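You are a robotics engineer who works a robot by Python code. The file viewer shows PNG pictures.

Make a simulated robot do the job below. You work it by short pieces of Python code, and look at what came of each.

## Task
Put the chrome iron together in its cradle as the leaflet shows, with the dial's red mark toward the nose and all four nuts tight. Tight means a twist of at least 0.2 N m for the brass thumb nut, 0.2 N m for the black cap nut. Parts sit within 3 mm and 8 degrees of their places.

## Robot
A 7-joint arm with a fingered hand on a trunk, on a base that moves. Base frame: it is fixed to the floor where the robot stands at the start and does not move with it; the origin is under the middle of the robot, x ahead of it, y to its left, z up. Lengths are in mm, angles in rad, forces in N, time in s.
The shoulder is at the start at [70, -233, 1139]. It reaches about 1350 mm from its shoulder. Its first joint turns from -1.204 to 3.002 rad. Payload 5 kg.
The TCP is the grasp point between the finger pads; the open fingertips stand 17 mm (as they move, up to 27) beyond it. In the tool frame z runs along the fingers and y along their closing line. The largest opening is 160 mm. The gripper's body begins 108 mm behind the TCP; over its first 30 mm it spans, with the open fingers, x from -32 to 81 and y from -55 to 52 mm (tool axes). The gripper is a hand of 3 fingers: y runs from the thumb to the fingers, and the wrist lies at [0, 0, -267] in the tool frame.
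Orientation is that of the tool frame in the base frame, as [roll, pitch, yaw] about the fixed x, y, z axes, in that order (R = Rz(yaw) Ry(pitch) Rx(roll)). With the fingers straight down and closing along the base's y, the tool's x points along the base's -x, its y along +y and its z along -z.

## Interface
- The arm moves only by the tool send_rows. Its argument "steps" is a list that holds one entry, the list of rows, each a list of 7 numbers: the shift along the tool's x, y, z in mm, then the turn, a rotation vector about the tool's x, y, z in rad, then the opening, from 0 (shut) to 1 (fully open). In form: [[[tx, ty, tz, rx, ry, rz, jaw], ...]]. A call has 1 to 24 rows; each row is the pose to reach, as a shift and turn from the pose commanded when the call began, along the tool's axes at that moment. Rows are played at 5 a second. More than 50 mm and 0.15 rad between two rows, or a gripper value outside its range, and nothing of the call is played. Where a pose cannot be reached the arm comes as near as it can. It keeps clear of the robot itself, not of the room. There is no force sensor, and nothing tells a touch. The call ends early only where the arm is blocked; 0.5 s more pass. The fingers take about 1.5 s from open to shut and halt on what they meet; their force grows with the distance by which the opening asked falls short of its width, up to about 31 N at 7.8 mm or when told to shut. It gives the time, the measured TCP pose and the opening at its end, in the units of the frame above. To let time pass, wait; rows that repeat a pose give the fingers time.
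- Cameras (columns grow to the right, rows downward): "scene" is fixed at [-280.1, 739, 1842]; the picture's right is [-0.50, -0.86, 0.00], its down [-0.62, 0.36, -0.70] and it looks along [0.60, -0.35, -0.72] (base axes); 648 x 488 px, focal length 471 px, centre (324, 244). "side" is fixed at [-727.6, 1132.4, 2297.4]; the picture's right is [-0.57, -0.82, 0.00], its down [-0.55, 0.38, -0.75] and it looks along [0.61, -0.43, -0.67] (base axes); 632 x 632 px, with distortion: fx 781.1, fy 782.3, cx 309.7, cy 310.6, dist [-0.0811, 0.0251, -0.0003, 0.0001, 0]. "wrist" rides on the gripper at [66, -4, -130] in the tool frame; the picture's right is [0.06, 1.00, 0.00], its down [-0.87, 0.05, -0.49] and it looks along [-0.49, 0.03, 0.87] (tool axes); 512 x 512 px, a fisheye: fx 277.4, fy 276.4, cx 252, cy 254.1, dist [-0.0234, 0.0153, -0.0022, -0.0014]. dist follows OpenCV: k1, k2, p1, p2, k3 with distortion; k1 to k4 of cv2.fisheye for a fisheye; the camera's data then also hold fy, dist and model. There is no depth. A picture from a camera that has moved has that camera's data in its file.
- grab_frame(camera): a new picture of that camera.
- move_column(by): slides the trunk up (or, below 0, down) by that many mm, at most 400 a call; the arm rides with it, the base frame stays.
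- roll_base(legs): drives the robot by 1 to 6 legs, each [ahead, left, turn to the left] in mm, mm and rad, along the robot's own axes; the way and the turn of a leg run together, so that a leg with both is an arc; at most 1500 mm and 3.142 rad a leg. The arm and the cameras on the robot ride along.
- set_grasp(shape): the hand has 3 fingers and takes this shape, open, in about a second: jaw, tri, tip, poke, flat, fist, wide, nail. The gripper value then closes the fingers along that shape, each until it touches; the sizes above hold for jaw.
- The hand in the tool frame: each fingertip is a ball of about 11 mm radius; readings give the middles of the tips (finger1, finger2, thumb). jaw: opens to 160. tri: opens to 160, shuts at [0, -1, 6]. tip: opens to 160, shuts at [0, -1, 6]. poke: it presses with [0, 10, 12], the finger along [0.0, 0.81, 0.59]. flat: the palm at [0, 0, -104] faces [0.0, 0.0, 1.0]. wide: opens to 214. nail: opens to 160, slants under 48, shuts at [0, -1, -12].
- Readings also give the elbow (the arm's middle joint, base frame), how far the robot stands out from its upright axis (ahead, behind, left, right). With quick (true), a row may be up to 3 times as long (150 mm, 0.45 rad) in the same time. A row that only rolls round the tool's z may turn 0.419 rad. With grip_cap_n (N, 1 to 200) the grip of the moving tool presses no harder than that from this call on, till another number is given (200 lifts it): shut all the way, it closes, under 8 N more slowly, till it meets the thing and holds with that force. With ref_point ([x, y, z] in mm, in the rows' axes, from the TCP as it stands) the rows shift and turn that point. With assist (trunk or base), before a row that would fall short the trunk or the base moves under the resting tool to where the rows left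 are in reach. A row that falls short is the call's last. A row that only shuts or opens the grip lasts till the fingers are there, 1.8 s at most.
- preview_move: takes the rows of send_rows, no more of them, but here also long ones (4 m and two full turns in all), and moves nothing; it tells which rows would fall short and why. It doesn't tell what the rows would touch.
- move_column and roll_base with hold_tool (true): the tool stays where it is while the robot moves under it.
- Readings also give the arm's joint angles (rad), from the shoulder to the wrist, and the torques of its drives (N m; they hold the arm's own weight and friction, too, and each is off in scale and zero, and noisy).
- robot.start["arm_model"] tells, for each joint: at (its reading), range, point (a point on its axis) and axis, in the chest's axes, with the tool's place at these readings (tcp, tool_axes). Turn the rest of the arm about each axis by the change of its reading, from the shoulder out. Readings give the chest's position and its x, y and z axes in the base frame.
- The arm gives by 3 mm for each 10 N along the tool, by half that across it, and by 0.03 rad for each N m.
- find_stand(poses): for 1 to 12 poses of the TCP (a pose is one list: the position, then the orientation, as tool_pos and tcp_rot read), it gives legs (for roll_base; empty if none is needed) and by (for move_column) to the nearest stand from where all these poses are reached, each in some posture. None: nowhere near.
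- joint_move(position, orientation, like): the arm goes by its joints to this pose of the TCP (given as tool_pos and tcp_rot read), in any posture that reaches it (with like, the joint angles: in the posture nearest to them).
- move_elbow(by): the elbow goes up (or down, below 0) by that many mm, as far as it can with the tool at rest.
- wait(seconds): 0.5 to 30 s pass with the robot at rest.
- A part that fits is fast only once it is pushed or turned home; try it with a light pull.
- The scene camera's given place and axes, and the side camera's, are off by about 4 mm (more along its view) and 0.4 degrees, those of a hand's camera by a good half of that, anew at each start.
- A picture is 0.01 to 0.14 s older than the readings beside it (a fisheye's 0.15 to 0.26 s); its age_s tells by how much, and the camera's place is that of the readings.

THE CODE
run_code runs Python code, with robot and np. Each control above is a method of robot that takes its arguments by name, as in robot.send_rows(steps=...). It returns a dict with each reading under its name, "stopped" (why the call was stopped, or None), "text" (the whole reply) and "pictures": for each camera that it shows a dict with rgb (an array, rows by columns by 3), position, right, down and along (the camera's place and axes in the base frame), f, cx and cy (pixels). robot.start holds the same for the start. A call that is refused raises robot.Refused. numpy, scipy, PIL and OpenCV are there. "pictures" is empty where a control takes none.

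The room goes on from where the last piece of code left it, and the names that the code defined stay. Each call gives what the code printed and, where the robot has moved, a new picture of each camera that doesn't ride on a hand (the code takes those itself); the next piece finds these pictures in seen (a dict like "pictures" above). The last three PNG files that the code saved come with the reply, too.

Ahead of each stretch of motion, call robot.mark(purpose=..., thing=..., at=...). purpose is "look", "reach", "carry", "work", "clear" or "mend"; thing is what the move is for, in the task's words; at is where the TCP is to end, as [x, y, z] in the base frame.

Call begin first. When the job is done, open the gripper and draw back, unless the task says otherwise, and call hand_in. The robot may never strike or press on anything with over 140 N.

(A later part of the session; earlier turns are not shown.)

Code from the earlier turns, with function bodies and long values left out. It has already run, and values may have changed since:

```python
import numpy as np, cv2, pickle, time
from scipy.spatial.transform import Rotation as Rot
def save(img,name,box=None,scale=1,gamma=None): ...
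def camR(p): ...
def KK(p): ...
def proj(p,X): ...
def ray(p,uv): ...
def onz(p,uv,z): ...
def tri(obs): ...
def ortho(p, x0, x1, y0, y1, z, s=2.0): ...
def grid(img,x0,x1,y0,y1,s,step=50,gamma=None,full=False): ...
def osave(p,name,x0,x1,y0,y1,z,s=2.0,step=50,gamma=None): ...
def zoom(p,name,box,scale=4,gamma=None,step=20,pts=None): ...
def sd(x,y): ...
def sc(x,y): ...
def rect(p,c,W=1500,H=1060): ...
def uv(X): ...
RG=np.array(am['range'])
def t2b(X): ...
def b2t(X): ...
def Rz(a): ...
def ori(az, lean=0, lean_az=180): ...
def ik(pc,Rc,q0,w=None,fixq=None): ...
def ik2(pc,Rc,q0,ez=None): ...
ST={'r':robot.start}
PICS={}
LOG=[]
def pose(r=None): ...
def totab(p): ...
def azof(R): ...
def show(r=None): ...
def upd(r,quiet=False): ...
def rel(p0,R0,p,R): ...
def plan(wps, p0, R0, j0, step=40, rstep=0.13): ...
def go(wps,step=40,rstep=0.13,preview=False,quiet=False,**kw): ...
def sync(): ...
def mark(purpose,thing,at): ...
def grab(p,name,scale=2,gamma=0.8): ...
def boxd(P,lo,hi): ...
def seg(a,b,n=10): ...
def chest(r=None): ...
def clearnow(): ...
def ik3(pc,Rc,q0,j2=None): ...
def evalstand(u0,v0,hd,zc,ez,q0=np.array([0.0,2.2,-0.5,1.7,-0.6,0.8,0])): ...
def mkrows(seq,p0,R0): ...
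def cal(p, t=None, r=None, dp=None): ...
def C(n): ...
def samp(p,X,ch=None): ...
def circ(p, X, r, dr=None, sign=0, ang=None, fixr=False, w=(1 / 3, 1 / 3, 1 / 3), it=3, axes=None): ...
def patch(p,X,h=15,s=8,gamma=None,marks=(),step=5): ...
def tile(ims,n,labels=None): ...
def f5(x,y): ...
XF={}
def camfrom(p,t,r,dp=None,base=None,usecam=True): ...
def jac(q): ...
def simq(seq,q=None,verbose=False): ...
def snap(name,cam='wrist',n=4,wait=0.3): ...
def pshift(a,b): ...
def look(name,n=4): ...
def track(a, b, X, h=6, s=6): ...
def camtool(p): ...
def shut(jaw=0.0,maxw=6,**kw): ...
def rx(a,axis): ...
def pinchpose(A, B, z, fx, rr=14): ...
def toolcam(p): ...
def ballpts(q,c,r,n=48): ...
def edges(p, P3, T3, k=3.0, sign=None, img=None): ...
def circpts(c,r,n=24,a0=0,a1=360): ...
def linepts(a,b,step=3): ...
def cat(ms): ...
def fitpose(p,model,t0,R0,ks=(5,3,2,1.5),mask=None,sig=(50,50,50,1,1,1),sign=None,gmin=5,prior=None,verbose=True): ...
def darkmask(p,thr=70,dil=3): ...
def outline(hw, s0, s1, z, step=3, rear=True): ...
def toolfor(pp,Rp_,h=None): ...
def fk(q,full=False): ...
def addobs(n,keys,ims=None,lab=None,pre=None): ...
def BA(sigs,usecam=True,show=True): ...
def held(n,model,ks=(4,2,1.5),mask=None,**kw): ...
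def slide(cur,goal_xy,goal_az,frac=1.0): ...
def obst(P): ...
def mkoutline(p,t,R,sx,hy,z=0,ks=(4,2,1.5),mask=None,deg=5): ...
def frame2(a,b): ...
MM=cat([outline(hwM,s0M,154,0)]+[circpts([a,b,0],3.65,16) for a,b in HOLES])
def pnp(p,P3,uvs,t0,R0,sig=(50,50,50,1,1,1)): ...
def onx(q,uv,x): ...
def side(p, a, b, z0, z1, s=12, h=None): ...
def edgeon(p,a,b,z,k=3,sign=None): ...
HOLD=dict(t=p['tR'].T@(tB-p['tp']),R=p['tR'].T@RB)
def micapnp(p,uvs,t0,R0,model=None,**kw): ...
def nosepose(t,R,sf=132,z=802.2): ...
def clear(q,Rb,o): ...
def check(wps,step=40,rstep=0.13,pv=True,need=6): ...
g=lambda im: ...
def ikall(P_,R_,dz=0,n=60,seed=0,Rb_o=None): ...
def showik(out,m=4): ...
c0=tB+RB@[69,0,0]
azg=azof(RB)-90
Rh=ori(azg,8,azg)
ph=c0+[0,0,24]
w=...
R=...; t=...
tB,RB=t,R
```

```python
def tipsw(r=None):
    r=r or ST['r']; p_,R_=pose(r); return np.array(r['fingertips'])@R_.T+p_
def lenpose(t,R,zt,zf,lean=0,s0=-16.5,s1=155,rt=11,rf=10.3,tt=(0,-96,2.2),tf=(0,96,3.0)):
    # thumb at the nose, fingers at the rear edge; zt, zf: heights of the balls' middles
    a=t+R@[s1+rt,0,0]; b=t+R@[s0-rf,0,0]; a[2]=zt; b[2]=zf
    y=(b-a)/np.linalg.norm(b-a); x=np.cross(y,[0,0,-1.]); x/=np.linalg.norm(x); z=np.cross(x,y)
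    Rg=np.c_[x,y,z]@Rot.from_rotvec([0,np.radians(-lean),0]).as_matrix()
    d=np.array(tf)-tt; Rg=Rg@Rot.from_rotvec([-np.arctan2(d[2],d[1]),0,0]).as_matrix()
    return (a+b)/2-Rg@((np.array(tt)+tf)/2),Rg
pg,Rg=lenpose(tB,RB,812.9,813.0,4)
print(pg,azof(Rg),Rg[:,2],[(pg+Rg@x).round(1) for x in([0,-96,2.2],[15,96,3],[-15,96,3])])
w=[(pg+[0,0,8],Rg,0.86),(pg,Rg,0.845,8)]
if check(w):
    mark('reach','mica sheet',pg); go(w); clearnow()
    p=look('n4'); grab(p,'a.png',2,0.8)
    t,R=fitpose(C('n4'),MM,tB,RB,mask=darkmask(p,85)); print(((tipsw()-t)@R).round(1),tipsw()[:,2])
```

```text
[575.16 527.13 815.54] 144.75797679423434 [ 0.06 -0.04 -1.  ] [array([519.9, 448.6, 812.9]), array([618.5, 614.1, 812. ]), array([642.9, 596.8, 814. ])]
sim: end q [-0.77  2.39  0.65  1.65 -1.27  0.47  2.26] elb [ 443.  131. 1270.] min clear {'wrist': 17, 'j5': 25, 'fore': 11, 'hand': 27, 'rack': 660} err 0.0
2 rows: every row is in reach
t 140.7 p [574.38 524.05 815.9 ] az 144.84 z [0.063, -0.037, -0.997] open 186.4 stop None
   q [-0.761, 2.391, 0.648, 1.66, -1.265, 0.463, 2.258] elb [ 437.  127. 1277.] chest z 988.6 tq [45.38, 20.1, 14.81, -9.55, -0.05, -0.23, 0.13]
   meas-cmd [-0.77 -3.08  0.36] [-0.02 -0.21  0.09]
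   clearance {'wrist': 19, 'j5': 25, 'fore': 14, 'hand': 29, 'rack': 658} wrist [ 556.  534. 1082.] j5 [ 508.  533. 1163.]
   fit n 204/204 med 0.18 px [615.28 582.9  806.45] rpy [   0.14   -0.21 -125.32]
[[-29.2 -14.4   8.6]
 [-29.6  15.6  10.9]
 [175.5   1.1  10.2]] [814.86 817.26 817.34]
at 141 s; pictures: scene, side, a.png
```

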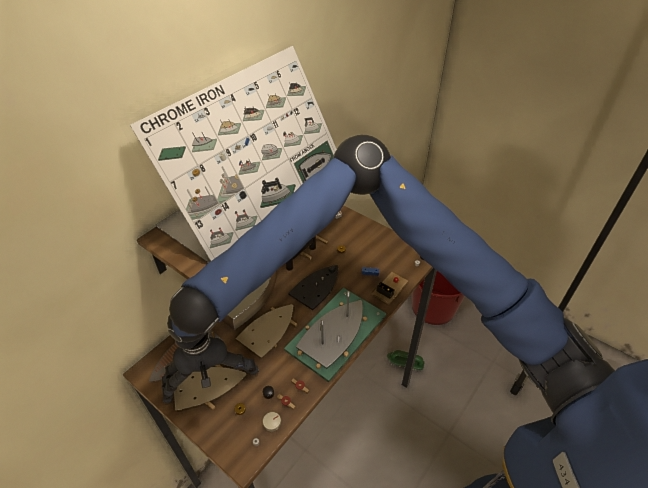

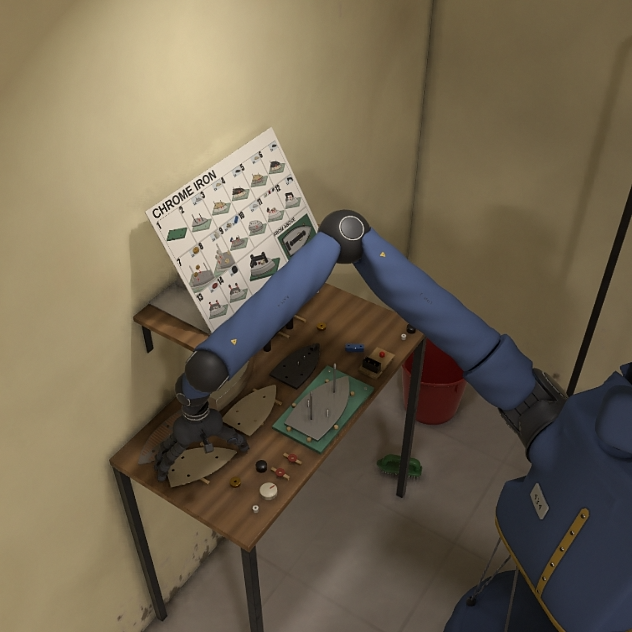

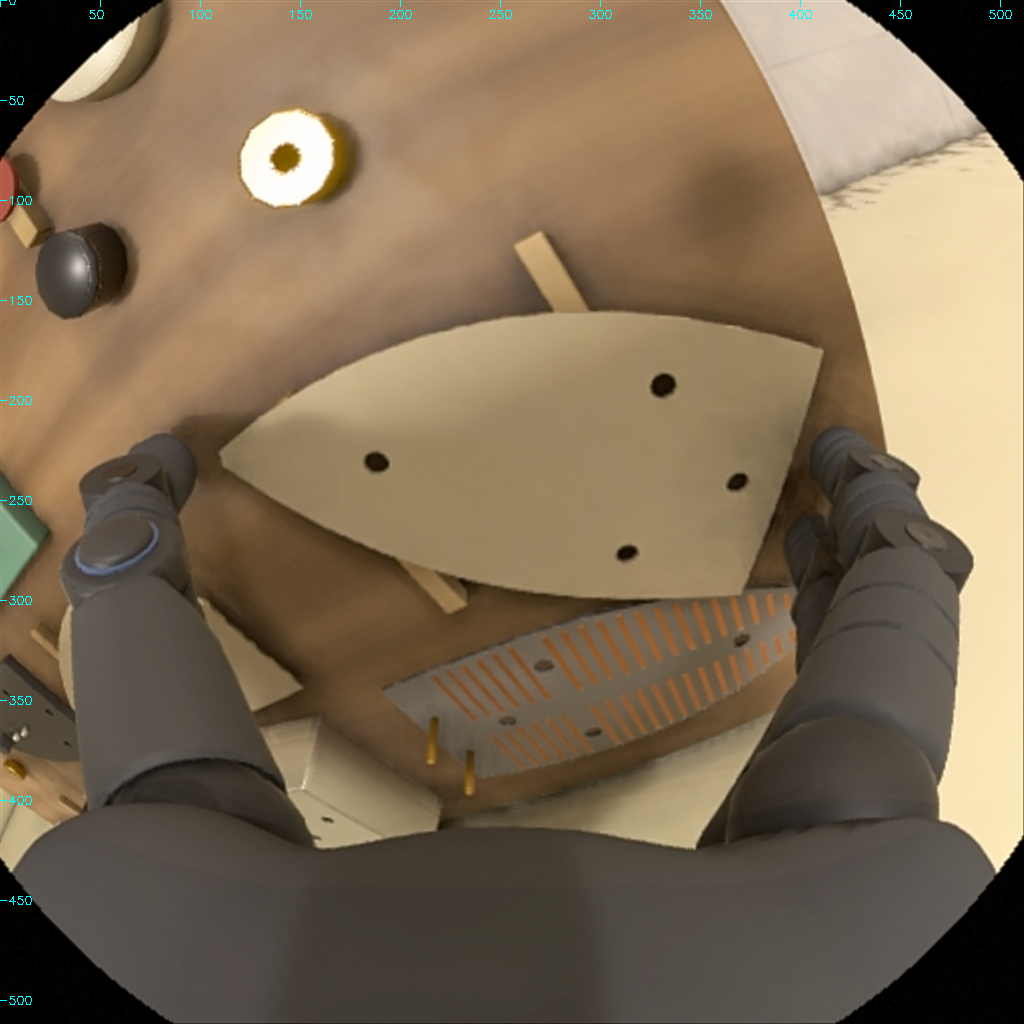

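```python
ST['cp']=ST['cp']+[-0.5,-2.4,0.3]
tB,RB=t,R
tgt=ST['cp']+RB@[-3.2,-0.8,0]+[0,0,-0.9]
mark('reach','mica sheet',tgt)
go([(tgt,None,None)],quiet=True)
shut(0.785,grip_cap_n=3)
p=snap('n5',wait=0.3); grab(p,'a.png',2,0.8); show()
t,R=fitpose(C('n5'),MM,tB,RB,mask=darkmask(p,85)); print(((tipsw()-t)@R).round(1),tipsw()[:,2])
```

```text
shut [167.3, 163.5, 164.4, 164.4] [[14.2, 93.7, 4.2], [-15.0, 92.2, 4.8], [-0.1, -96.5, 1.6]] tq [44.23, 20.14, 14.5, -9.07, -0.23, -0.09, 0.16]
t 144.4 p [575.46 527.93 815.8 ] az 144.84 z [0.065, -0.036, -0.997] open 164.4 stop None
   q [-0.768, 2.396, 0.648, 1.651, -1.262, 0.464, 2.257] elb [ 435.  134. 1278.] chest z 988.6 tq [44.23, 20.14, 14.5, -9.07, -0.23, -0.09, 0.16]
   fit n 187/204 med 0.22 px [615.18 583.78 807.68] rpy [   0.26    0.01 -125.26]
[[-25.2 -14.2   3.7]
 [-23.7  14.9   5.1]
 [165.    0.3   5.8]] [811.27 812.82 813.48]
at 144 s; pictures: scene, side, a.png
```

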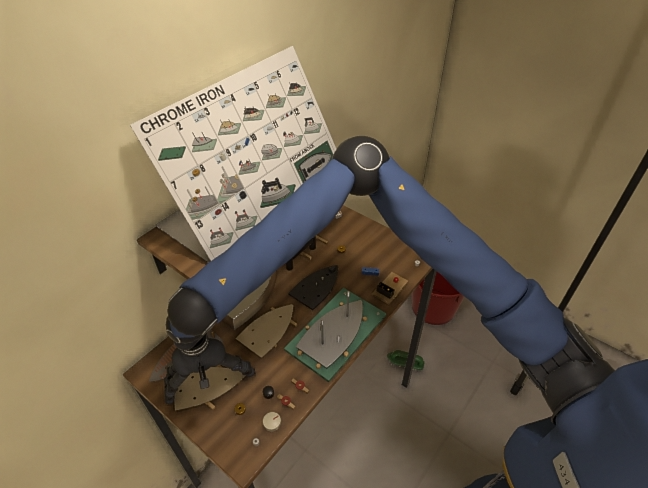

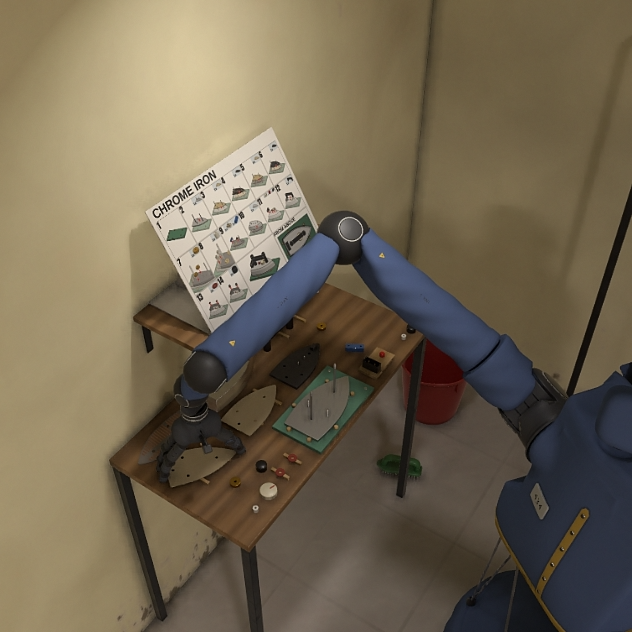

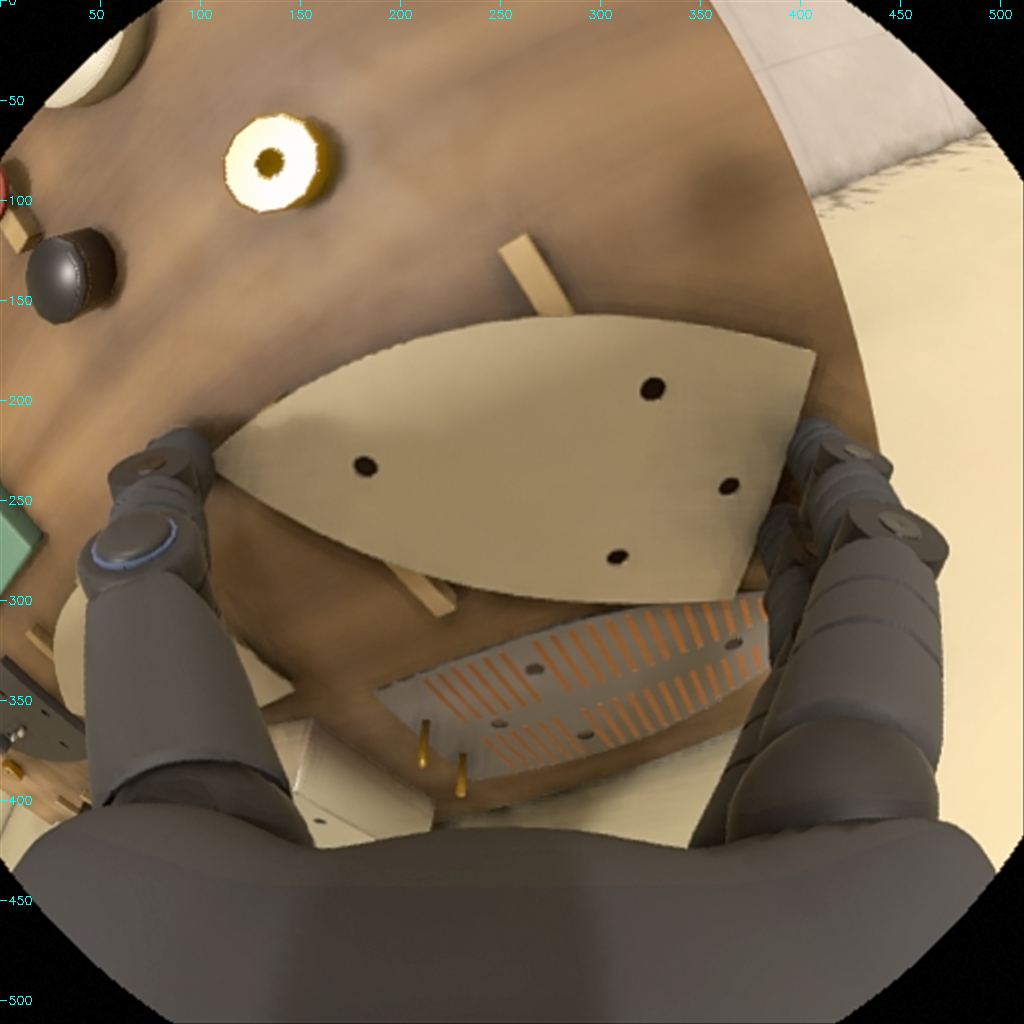

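```python
tB,RB=t,R
def slidepose(t,R,t2,az2,p=None,Rt=None):
    p=ST['cp'] if p is None else p; Rt=ST['cR'] if Rt is None else Rt
    d=(az2-azof(R)+180)%360-180; Q=Rz(d); o=np.r_[t2[:2],t[2]]
    return o+Q@(p-t),Q@Rt
p2,R2=slidepose(tB,RB,np.array([556,633.]),270)
R2=R2@Rot.from_rotvec([0,np.radians(3.5),0]).as_matrix()
print(p2,azof(R2),R2[:,2])
w=[(p2,R2,None,6)]
if check(w,rstep=0.06):
    mark('work','mica sheet',p2); go(w,rstep=0.06); clearnow()
    p=look('n6'); grab(p,'a.png',2,0.8); show()
    t,R=fitpose(C('n6'),MM,np.array([556,633,807.]),Rz(270),ks=(8,5,3,2,1.5),mask=darkmask(p,85)); print(((tipsw()-t)@R).round(1),tipsw())
```

```text
[556.2  564.59 814.93] 180.0354947277599 [ 0.01  0.   -1.  ]
sim: end q [-0.77  2.45  0.62  1.63 -1.16  0.55  1.69] elb [ 431.  155. 1282.] min clear {'wrist': 24, 'j5': 27, 'fore': 12, 'hand': 34, 'rack': 661} err 0.0
11 rows: every row is in reach
t 147.1 p [557.09 564.65 814.3 ] az 180.03 z [0.011, 0.007, -1.0] open 164.4 stop None
   q [-0.768, 2.447, 0.618, 1.632, -1.162, 0.545, 1.695] elb [ 426.  155. 1289.] chest z 988.1 tq [45.6, 18.3, 13.78, -10.14, -0.12, 0.01, 0.17]
   meas-cmd [ 0.89  0.06 -0.63] [ 0.11 -0.13 -0.  ]
   clearance {'wrist': 44, 'j5': 45, 'fore': 24, 'hand': 54, 'rack': 667} wrist [ 553.  563. 1081.] j5 [ 503.  557. 1161.]
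t 147.6 p [557.19 564.62 814.4 ] az 180.15 z [0.011, 0.008, -1.0] open 164.5 stop None
   q [-0.768, 2.447, 0.618, 1.632, -1.162, 0.545, 1.696] elb [ 426.  155. 1289.] chest z 988.1 tq [45.68, 17.92, 13.99, -9.48, -0.07, -0.02, 0.15]
   fit n 193/204 med 0.17 px [557.78 633.03 806.03] rpy [  0.16  -0.24 -90.34]
[[-25.2 -15.1   4.9]
 [-23.9  14.1   4.5]
 [164.9   0.8   5.4]] [[542.79 658.31 810.76]
 [571.99 656.89 810.47]
 [557.56 468.13 812.07]]
at 148 s; pictures: scene, side, a.png
```

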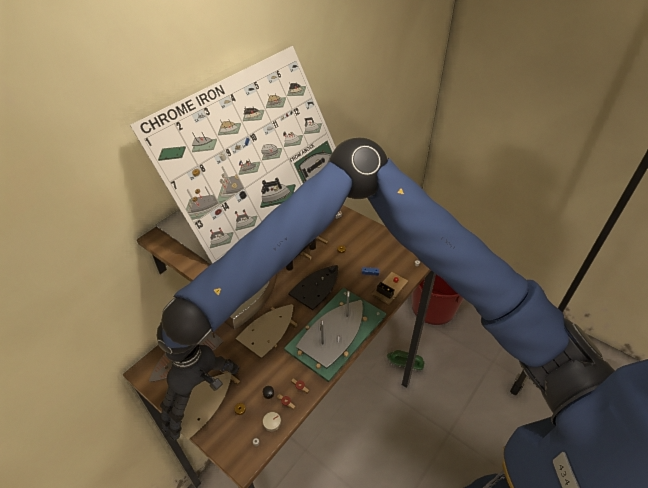

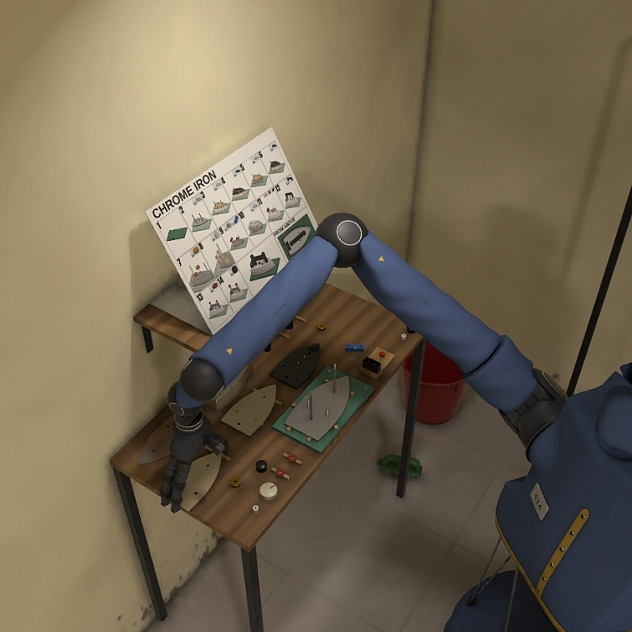

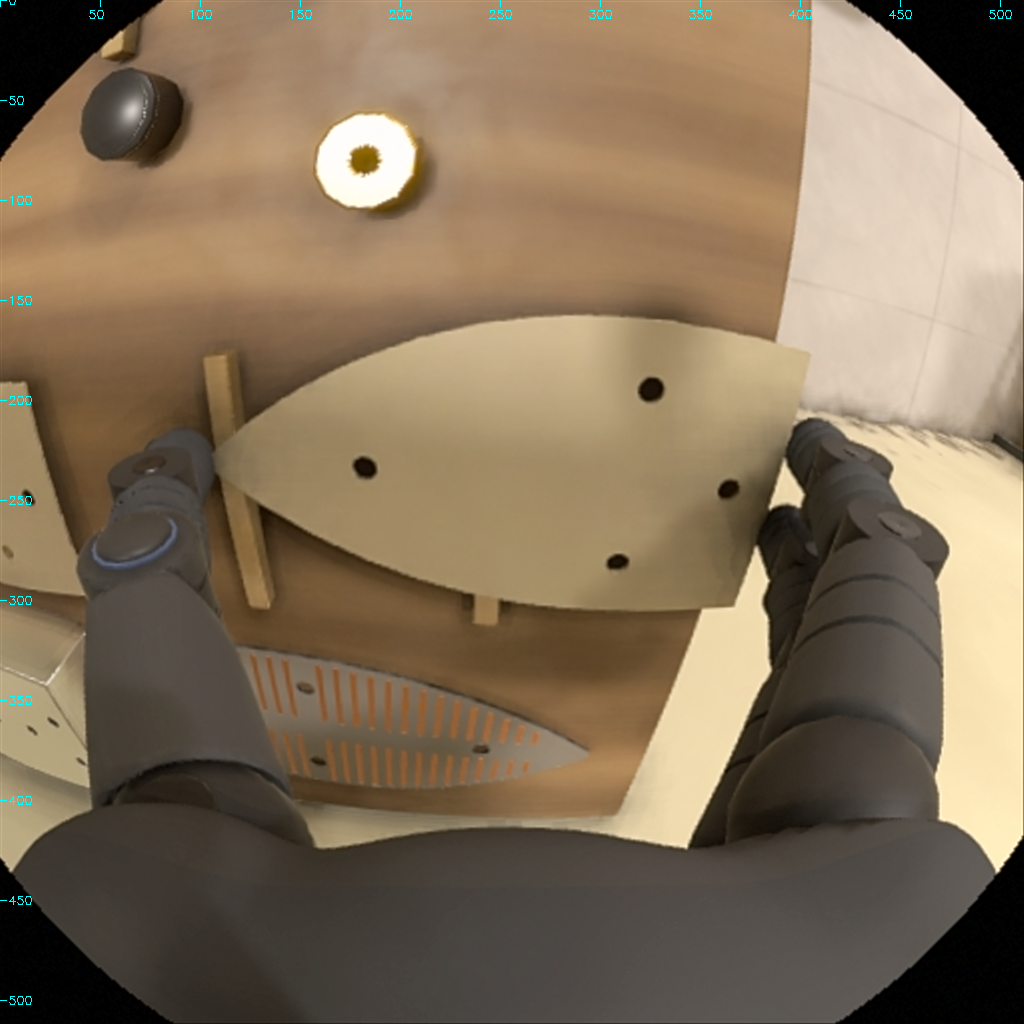

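```python
tB,RB=t,R
pg,Rg=lenpose(tB,RB,812.2,799.0,0,rt=11.5,rf=10.7,tt=(0,-97.8,1.2),tf=(0,96.7,2.7))
print(pg,azof(Rg),Rg[:,2])
w=[(None,None,0.825),(pg,Rg,0.83,4)]
if check(w,rstep=0.04):
    mark('reach','mica sheet',pg); go(w,rstep=0.04,grip_cap_n=8)
    p=look('n7'); grab(p,'a.png',2,0.8); show()
    R0=Rz(270)@Rot.from_euler('y',-4.5,degrees=True).as_matrix()
    t,R=fitpose(C('n7'),MM,np.array([557.5,633,801.5]),R0,ks=(8,5,3,2,1.5),mask=darkmask(p,85)); print(((tipsw()-t)@R).round(1),tipsw())
```

```text
[557.37 564.05 807.51] 179.65658101198713 [-0.   -0.06 -1.  ]
sim: end q [-0.79  2.49  0.6   1.59 -1.2   0.59  1.67] elb [ 426.  183. 1284.] min clear {'wrist': 44, 'j5': 44, 'fore': 24, 'hand': 54, 'rack': 667} err 0.0
3 rows: every row is in reach
t 149.5 p [556.54 562.4  808.  ] az 179.58 z [0.001, -0.057, -0.998] open 176.3 stop None
   q [-0.792, 2.492, 0.6, 1.59, -1.196, 0.586, 1.677] elb [ 417.  180. 1292.] chest z 988.1 tq [48.27, 17.65, 14.04, -9.37, -0.16, -0.11, 0.08]
   meas-cmd [-0.83 -1.65  0.49] [ 0.21 -0.06 -0.08]
t 150.0 p [558.49 564.65 807.6 ] az 179.58 z [0.001, -0.057, -0.998] open 176.3 stop None
   q [-0.792, 2.492, 0.6, 1.59, -1.196, 0.586, 1.677] elb [ 422.  179. 1293.] chest z 988.1 tq [49.14, 17.34, 14.0, -10.1, -0.2, -0.1, 0.06]
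   fit n 204/204 med 0.18 px [557.96 633.48 799.25] rpy [  0.27  -6.32 -90.55]
[[-31.4 -13.9   4.8]
 [-29.7  15.7   5. ]
 [170.2   1.1  -4.5]] [[544.34 665.32 800.49]
 [573.93 663.42 801.01]
 [557.43 463.83 813.51]]
at 150 s; pictures: scene, side, a.png
```

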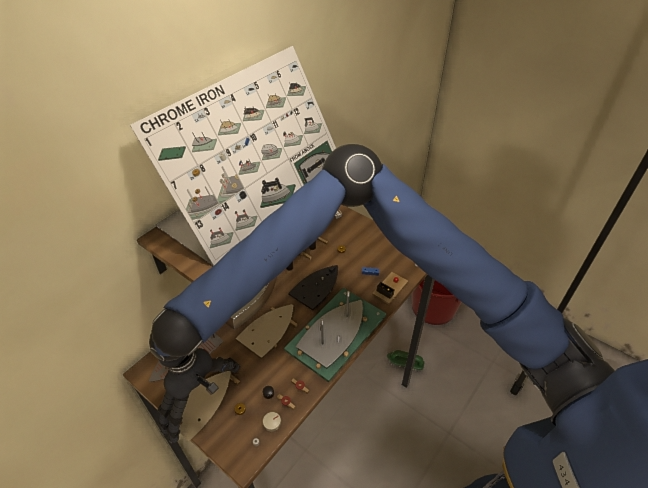

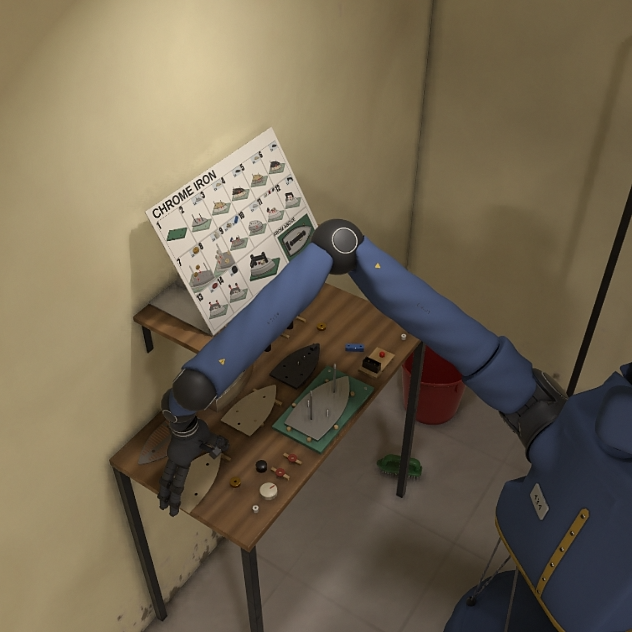

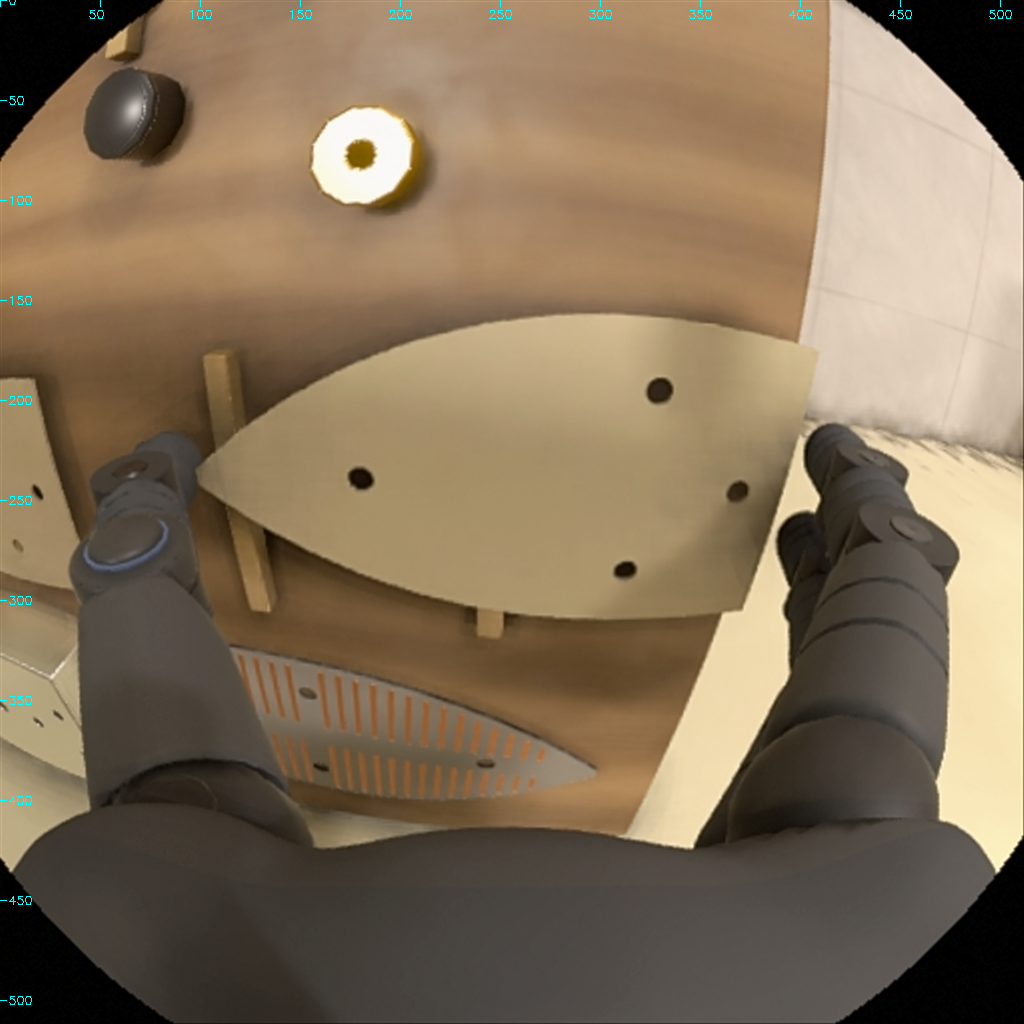

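```python
t7,R7=t,R
for pit in(-4.5,-5.5,-6.3,-7):
    R0=Rz(269.5)@Rot.from_euler('y',pit,degrees=True).as_matrix()
    fitpose(C('n7'),MM,np.array([557.9,633.4,806.5+66*np.sin(np.radians(pit))]),R0,ks=(3,2,1.5),mask=darkmask(PICS['n7'],85),sig=(50,50,50,1e-4,1e-4,1))
a=zoom(PICS['n7'],None,(90,165,150,215),8,0.8,step=10); b=zoom(PICS['n7'],None,(100,275,160,325),8,0.8,step=10)
c=zoom(PICS['n3'],None,(245,100,305,150),8,0.8,step=10); d=zoom(PICS['n3'],None,(190,245,250,295),8,0.8,step=10)
e=zoom(PICS['n2'],None,(120,275,180,325),8,0.8,step=10); f=zoom(PICS['n7'],None,(70,210,130,260),8,0.8,step=10)
save(tile([a,b,c,d,e,f],2),'a.png')
```

```text
fit n 204/204 med 0.39 px [557.4  632.71 800.81] rpy [ -0.    -4.5  -89.72]
   fit n 204/204 med 0.20 px [557.65 633.03 800.12] rpy [ -0.    -5.5  -90.14]
   fit n 204/204 med 0.17 px [557.89 633.41 799.4 ] rpy [  0.    -6.3  -90.51]
   fit n 204/204 med 0.26 px [558.07 633.8  798.76] rpy [  0.   -7.  -90.8]
at 150 s; pictures: a.png
```

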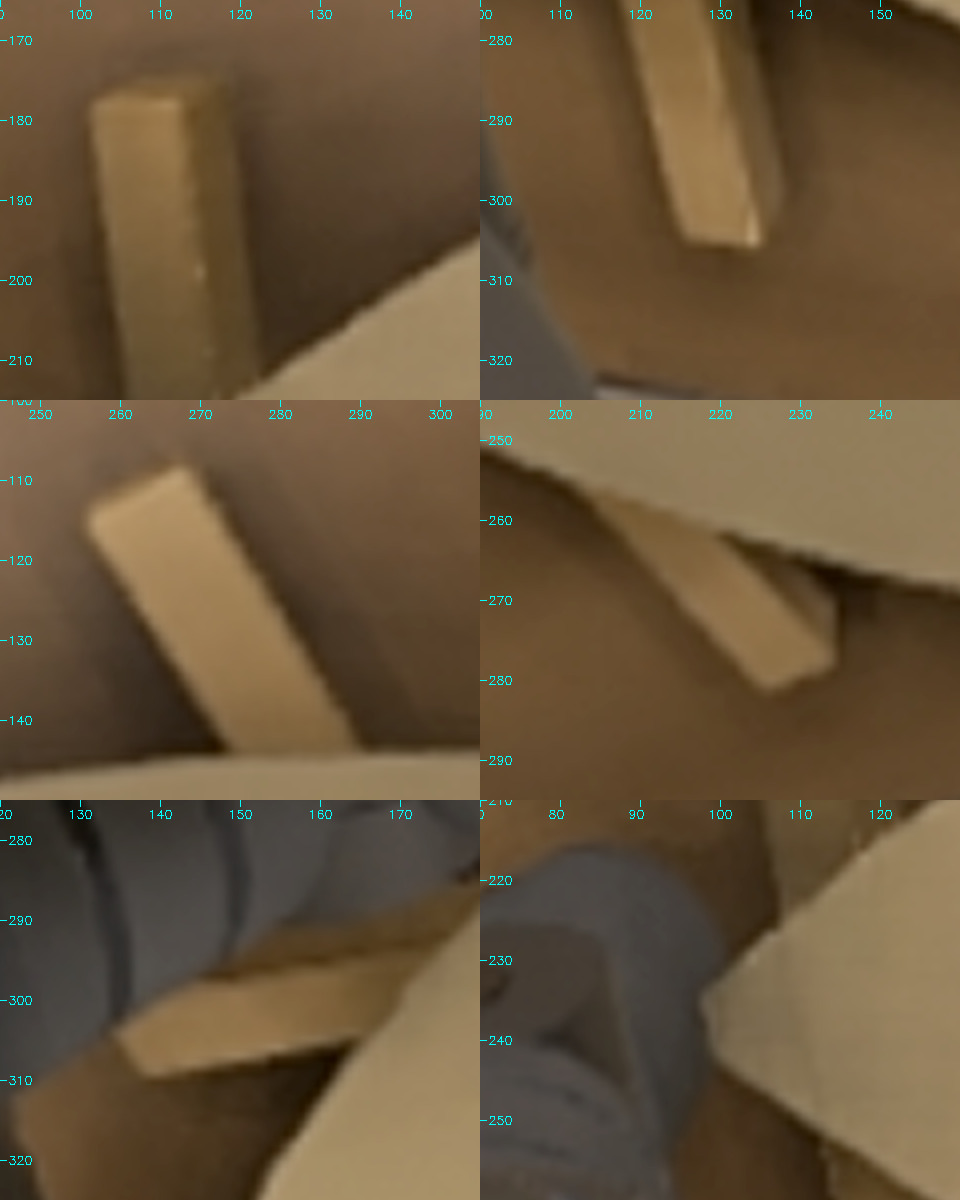

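```python
q=C('n7')
for top,bot in [((112.5,177.5),(118.3,174.6)),((134.7,305.5),(137.8,299))]:
    X=onz(q,top,805.5)[0]; zs=np.arange(794,802,.25); e=[np.linalg.norm(proj(q,np.r_[X[:2],z])[0]-bot) for z in zs]; print(X,zs[np.argmin(e)],min(e))
Rn=ST['cR']@Rot.from_rotvec([np.arctan2(8.3,195),0,0]).as_matrix()
pn=ST['cp']+[-0.6,0,0.5]
print([(Rn-ST['cR'])@x+pn-ST['cp'] for x in(np.array([0,-98,1.]),np.array([0,97,3.]))])
mark('reach','mica sheet',pn)
go([(pn,Rn,None)],rstep=0.05,quiet=True)
shut(0.775,grip_cap_n=8)
p=snap('n8',wait=0.3); grab(p,'a.png',2,0.8); show()
t,R=fitpose(C('n8'),MM,t7,R7,mask=darkmask(p,85)); print(((tipsw()-t)@R).round(1),tipsw())
```

```text
[524.23 488.13 805.5 ] 798.75 0.13700392762333835
[613.11 487.73 805.5 ] 798.5 0.6069828329109537
[array([-0.6 ,  0.3 ,  4.66]), array([-0.6 , -0.46, -3.6 ])]
   shut [172.7, 170.2, 170.1] [[15.6, 94.6, 4.6], [-14.8, 94.7, 3.3], [0.7, -95.7, 1.8]] tq [48.18, 16.46, 13.04, -10.17, -0.29, -0.14, 0.23]
t 152.4 p [556.19 565.65 809.  ] az 179.63 z [0.002, -0.1, -0.995] open 170.1 stop None
   q [-0.803, 2.529, 0.588, 1.564, -1.222, 0.613, 1.658] elb [ 415.  197. 1293.] chest z 988.1 tq [48.18, 16.46, 13.04, -10.17, -0.29, -0.14, 0.23]
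   fit n 189/204 med 0.17 px [556.36 634.68 800.22] rpy [  0.24  -5.94 -90.38]
[[-25.1 -15.3  -2.7]
 [-25.1  15.1  -1.4]
 [165.3  -0.4  -0.5]] [[541.24 659.41 794.88]
 [571.63 659.44 796.25]
 [554.86 470.26 816.82]]
at 152 s; pictures: scene, side, a.png
```

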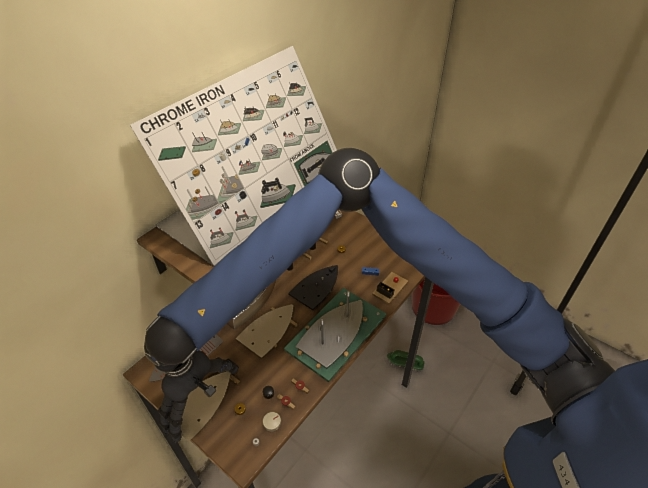

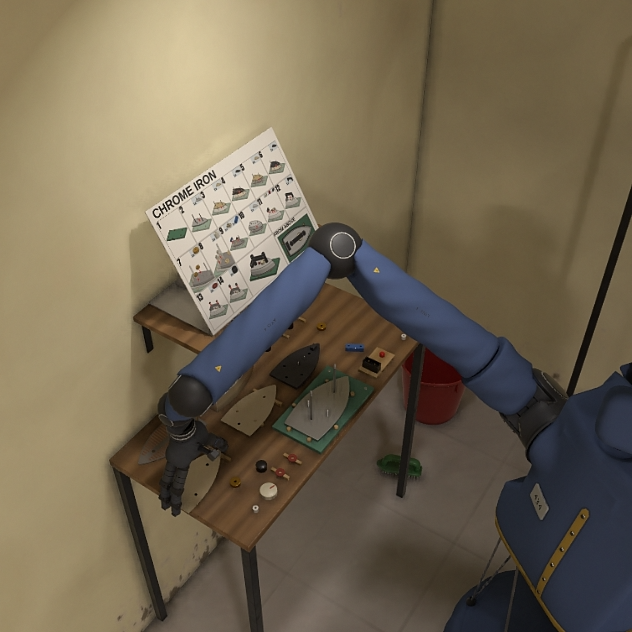

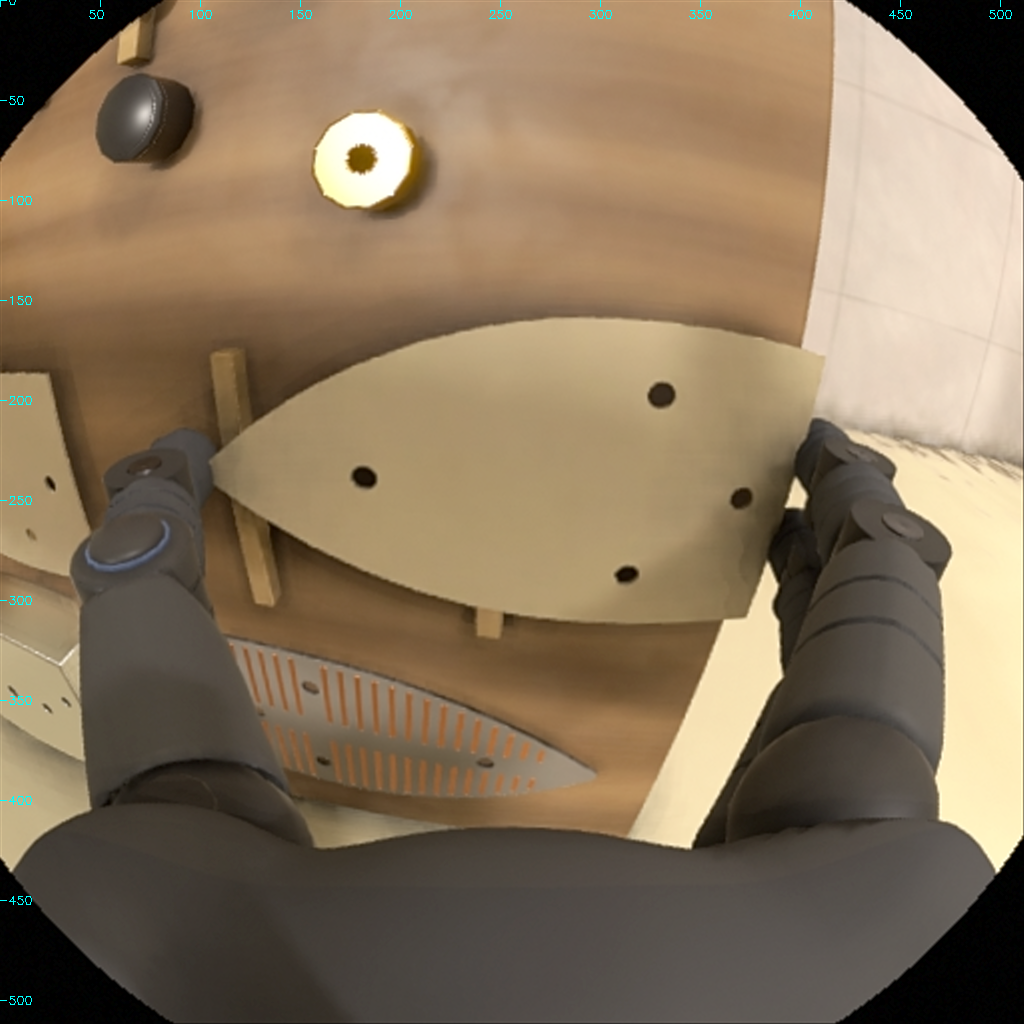

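```python
tp,tR=PICS['n8']['tp'],PICS['n8']['tR']
HOLD.update(t=tR.T@(t-tp),R=tR.T@R); print(HOLD['t'],Rot.from_matrix(HOLD['R']).as_euler('xyz',degrees=True))
ph,Rh=toolfor([426.6,281.2,935],Rz(270.7)); print(ph,azof(Rh),Rh[:,2])
mark('carry','mica sheet',ph)
w=[(ST['cp']+[-1,0,12],None,None,6),(ST['cp']+[-15,-5,35],None,None,12)]
if check(w):
    go(w); p=look('n9'); grab(p,'a.png',2,0.8); q=held('n9',MM); print(ST['r']['fingertips'],ST['r']['opening'])
```

```text
[ 0.3  69.56  1.8 ] [-179.93    0.18  -90.01]
[427.74 211.64 936.59] 180.69047238184527 [-0.  0. -1.]
sim: end q [-0.75  2.53  0.59  1.59 -1.26  0.65  1.65] elb [ 408.  190. 1307.] min clear {'wrist': 59, 'j5': 77, 'fore': 37, 'hand': 69, 'rack': 677} err 0.0
6 rows: every row is in reach
t 154.1 p [541.7  560.65 841.6 ] az 179.63 z [0.002, -0.1, -0.995] open 167.7 stop None
   q [-0.752, 2.532, 0.593, 1.592, -1.253, 0.639, 1.663] elb [ 404.  189. 1309.] chest z 988.1 tq [47.71, 17.79, 13.79, -10.43, -0.4, 0.05, 0.12]
   meas-cmd [-0.07  1.6  -1.41] [ 0.13 -0.17 -0.02]
   fit n 190/204 med 0.19 px [ 0.31 68.98  2.55] rpy [179.61   0.44 -89.92]
[[15.6, 94.6, 4.6], [-15.2, 94.6, 3.9], [0.7, -95.7, 1.8]] 168.6
at 155 s; pictures: scene, side, a.png
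```

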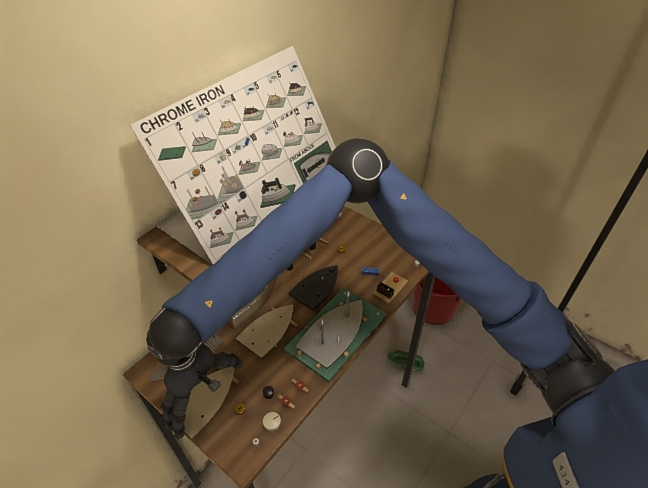

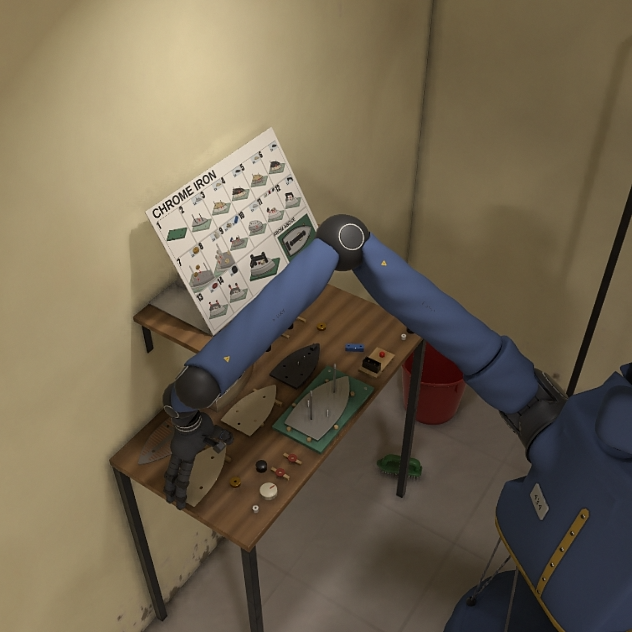

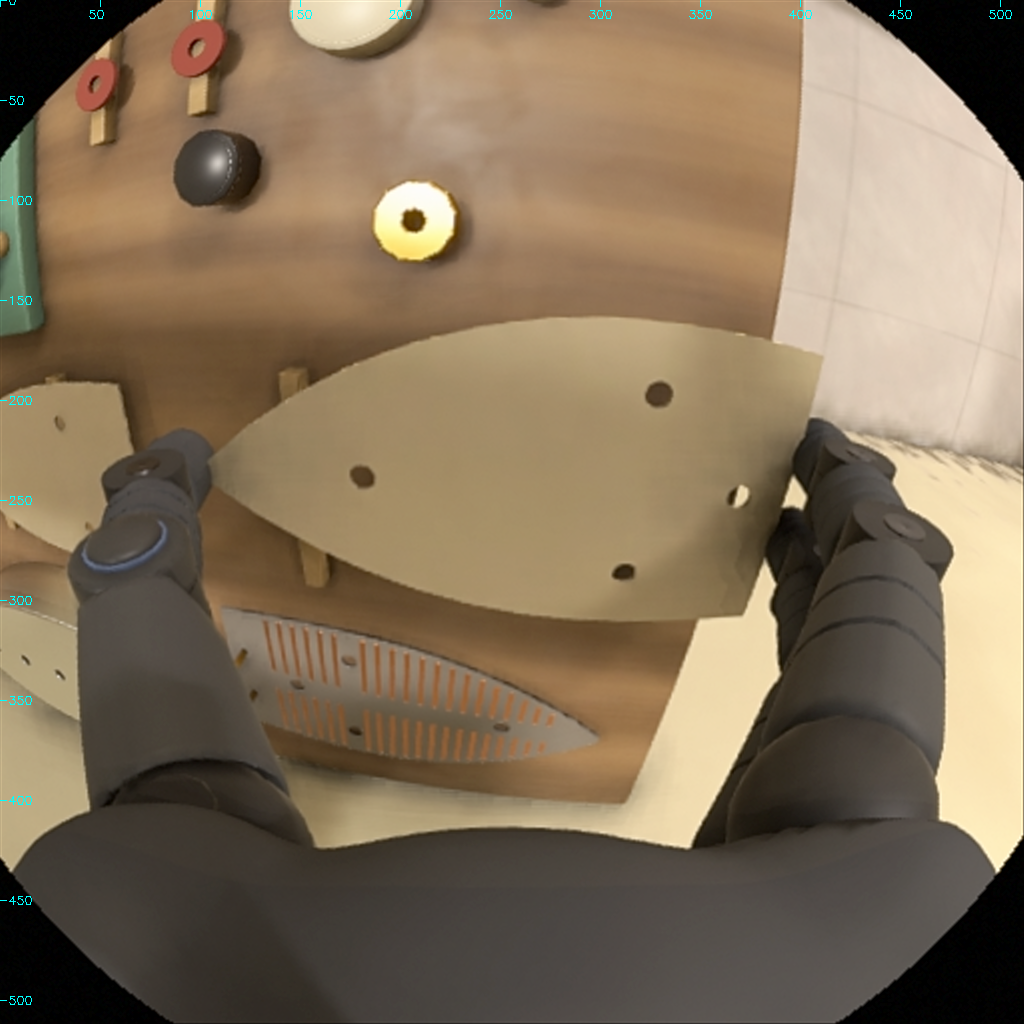

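```python
ph,Rh=toolfor([426.6,281.2,929],Rz(270.7)); pw=ph+[55,0,0]
w=[(np.array([510,500,880.]),None,None,25),(np.array([488,380,918.]),Rh,None,35),(pw+[0,25,0],None,None,35),(pw,None,None,13)]
if check(w):
    go(w); clearnow(); p=look('n10'); grab(p,'a.png',2,0.8); q=held('n10',MM); print(ST['r']['fingertips'],ST['r']['opening'])
```

```text
sim: end q [ 0.17  2.15  0.05  2.11 -1.44  0.6   1.46] elb [ 326. -198. 1294.] min clear {'wrist': 12, 'j5': 83, 'fore': 66, 'hand': 20, 'rack': 470} err 0.0
15 rows: every row is in reach
t 158.1 p [483.41 213.75 930.4 ] az 181.01 z [0.011, 0.008, -1.0] open 165.6 stop None
   q [0.162, 2.285, -0.066, 2.124, -1.251, 0.641, 1.494] elb [ 282. -180. 1357.] chest z 988.9 tq [14.9, 34.97, 13.65, -11.79, -0.06, 0.08, 0.21]
   meas-cmd [ 0.58  1.54 -0.62] [ 0.   -0.24  0.23]
   clearance {'wrist': 52, 'j5': 139, 'fore': 135, 'hand': 43, 'rack': 463} wrist [ 480.  212. 1197.] j5 [ 422.  215. 1272.]
   fit n 185/204 med 0.20 px [ 0.23 69.07  4.62] rpy [179.97   0.01 -89.99]
[[14.8, 95.2, 4.9], [-15.2, 94.6, 3.9], [0.3, -95.8, 2.4]] 164.0
at 159 s; pictures: scene, side, a.png
```

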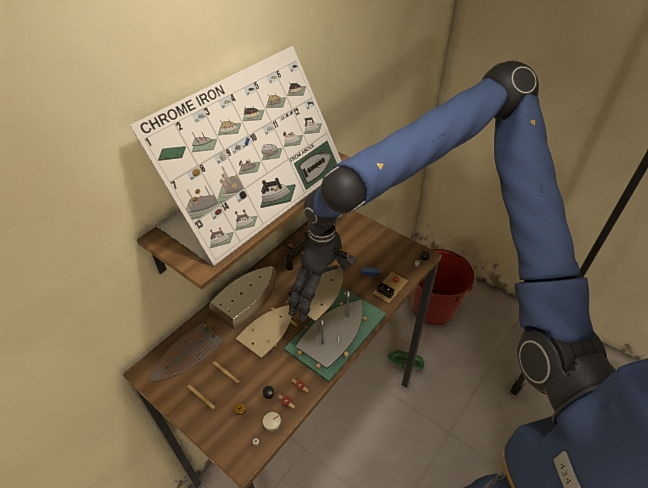

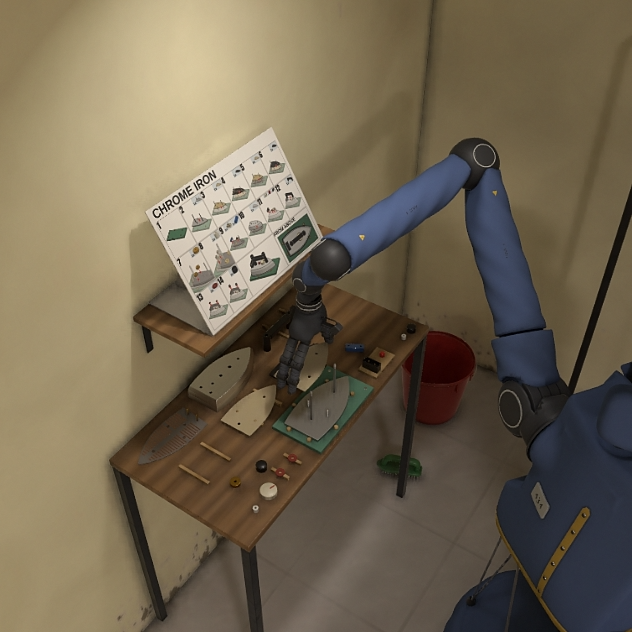

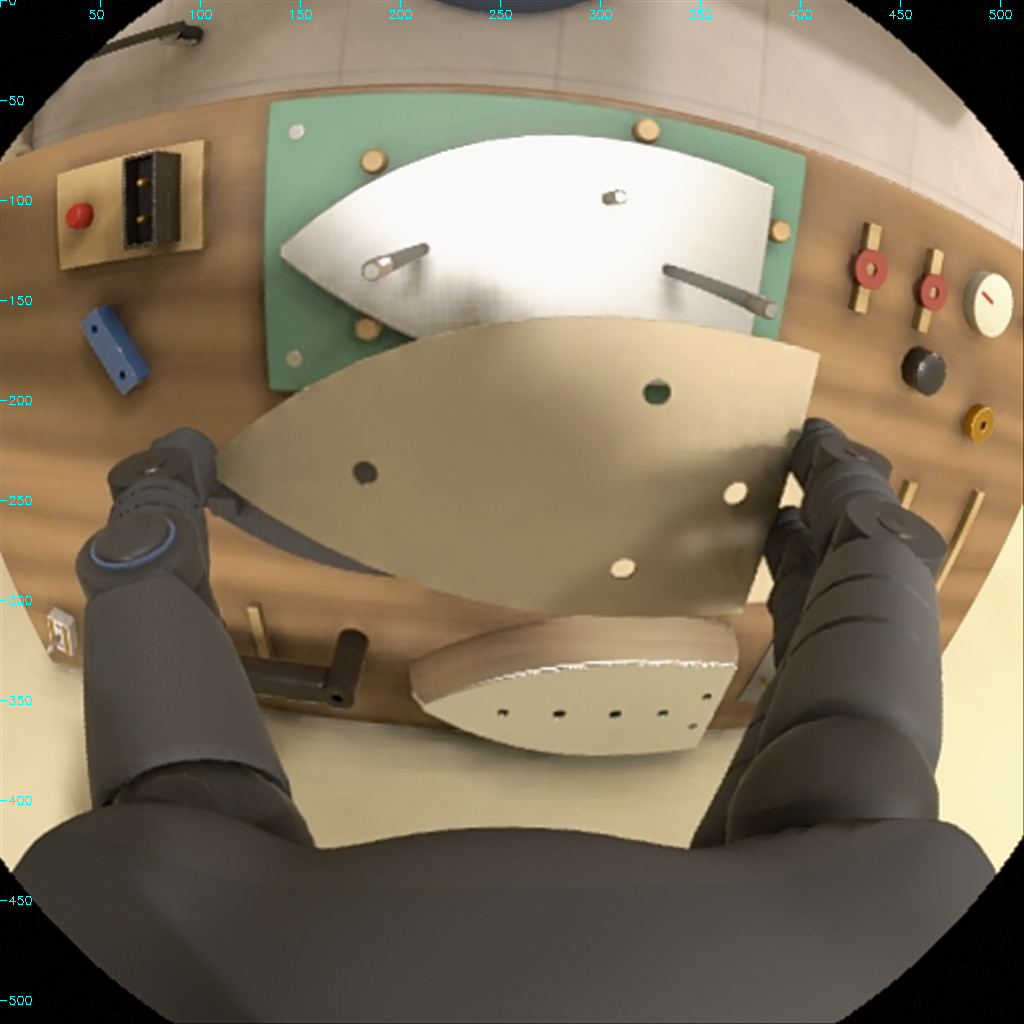

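```python
q=C('n10')
a=zoom(q,None,(172,115,222,150),10,1.3,step=10); b=zoom(q,None,(345,130,395,165),10,1.0,step=10)
c=zoom(q,None,(290,80,340,115),10,1.5,step=10); d=zoom(q,None,(322,120,372,155),10,1.0,step=10)
save(tile([a,b,c,d],2),'a.png')
print(proj(q,[[426.6,281.2,917],[427.9,175.2,917],[426.6,281.2,817],[427.9,175.2,817]]))
for k in('scrN','scrF'): print(k,circ(q,XF[k],4,dr=2.5)[0]-XF[k])
print(ST['r']['clock'])
```

```text
[[380.61 150.43]
 [182.41 131.78]
 [331.26 132.17]
 [209.23 122.03]]
scrN [1.39 1.53 0.  ]
scrF [1.39 1.16 0.  ]
158.6
at 159 s; pictures: a.png
```

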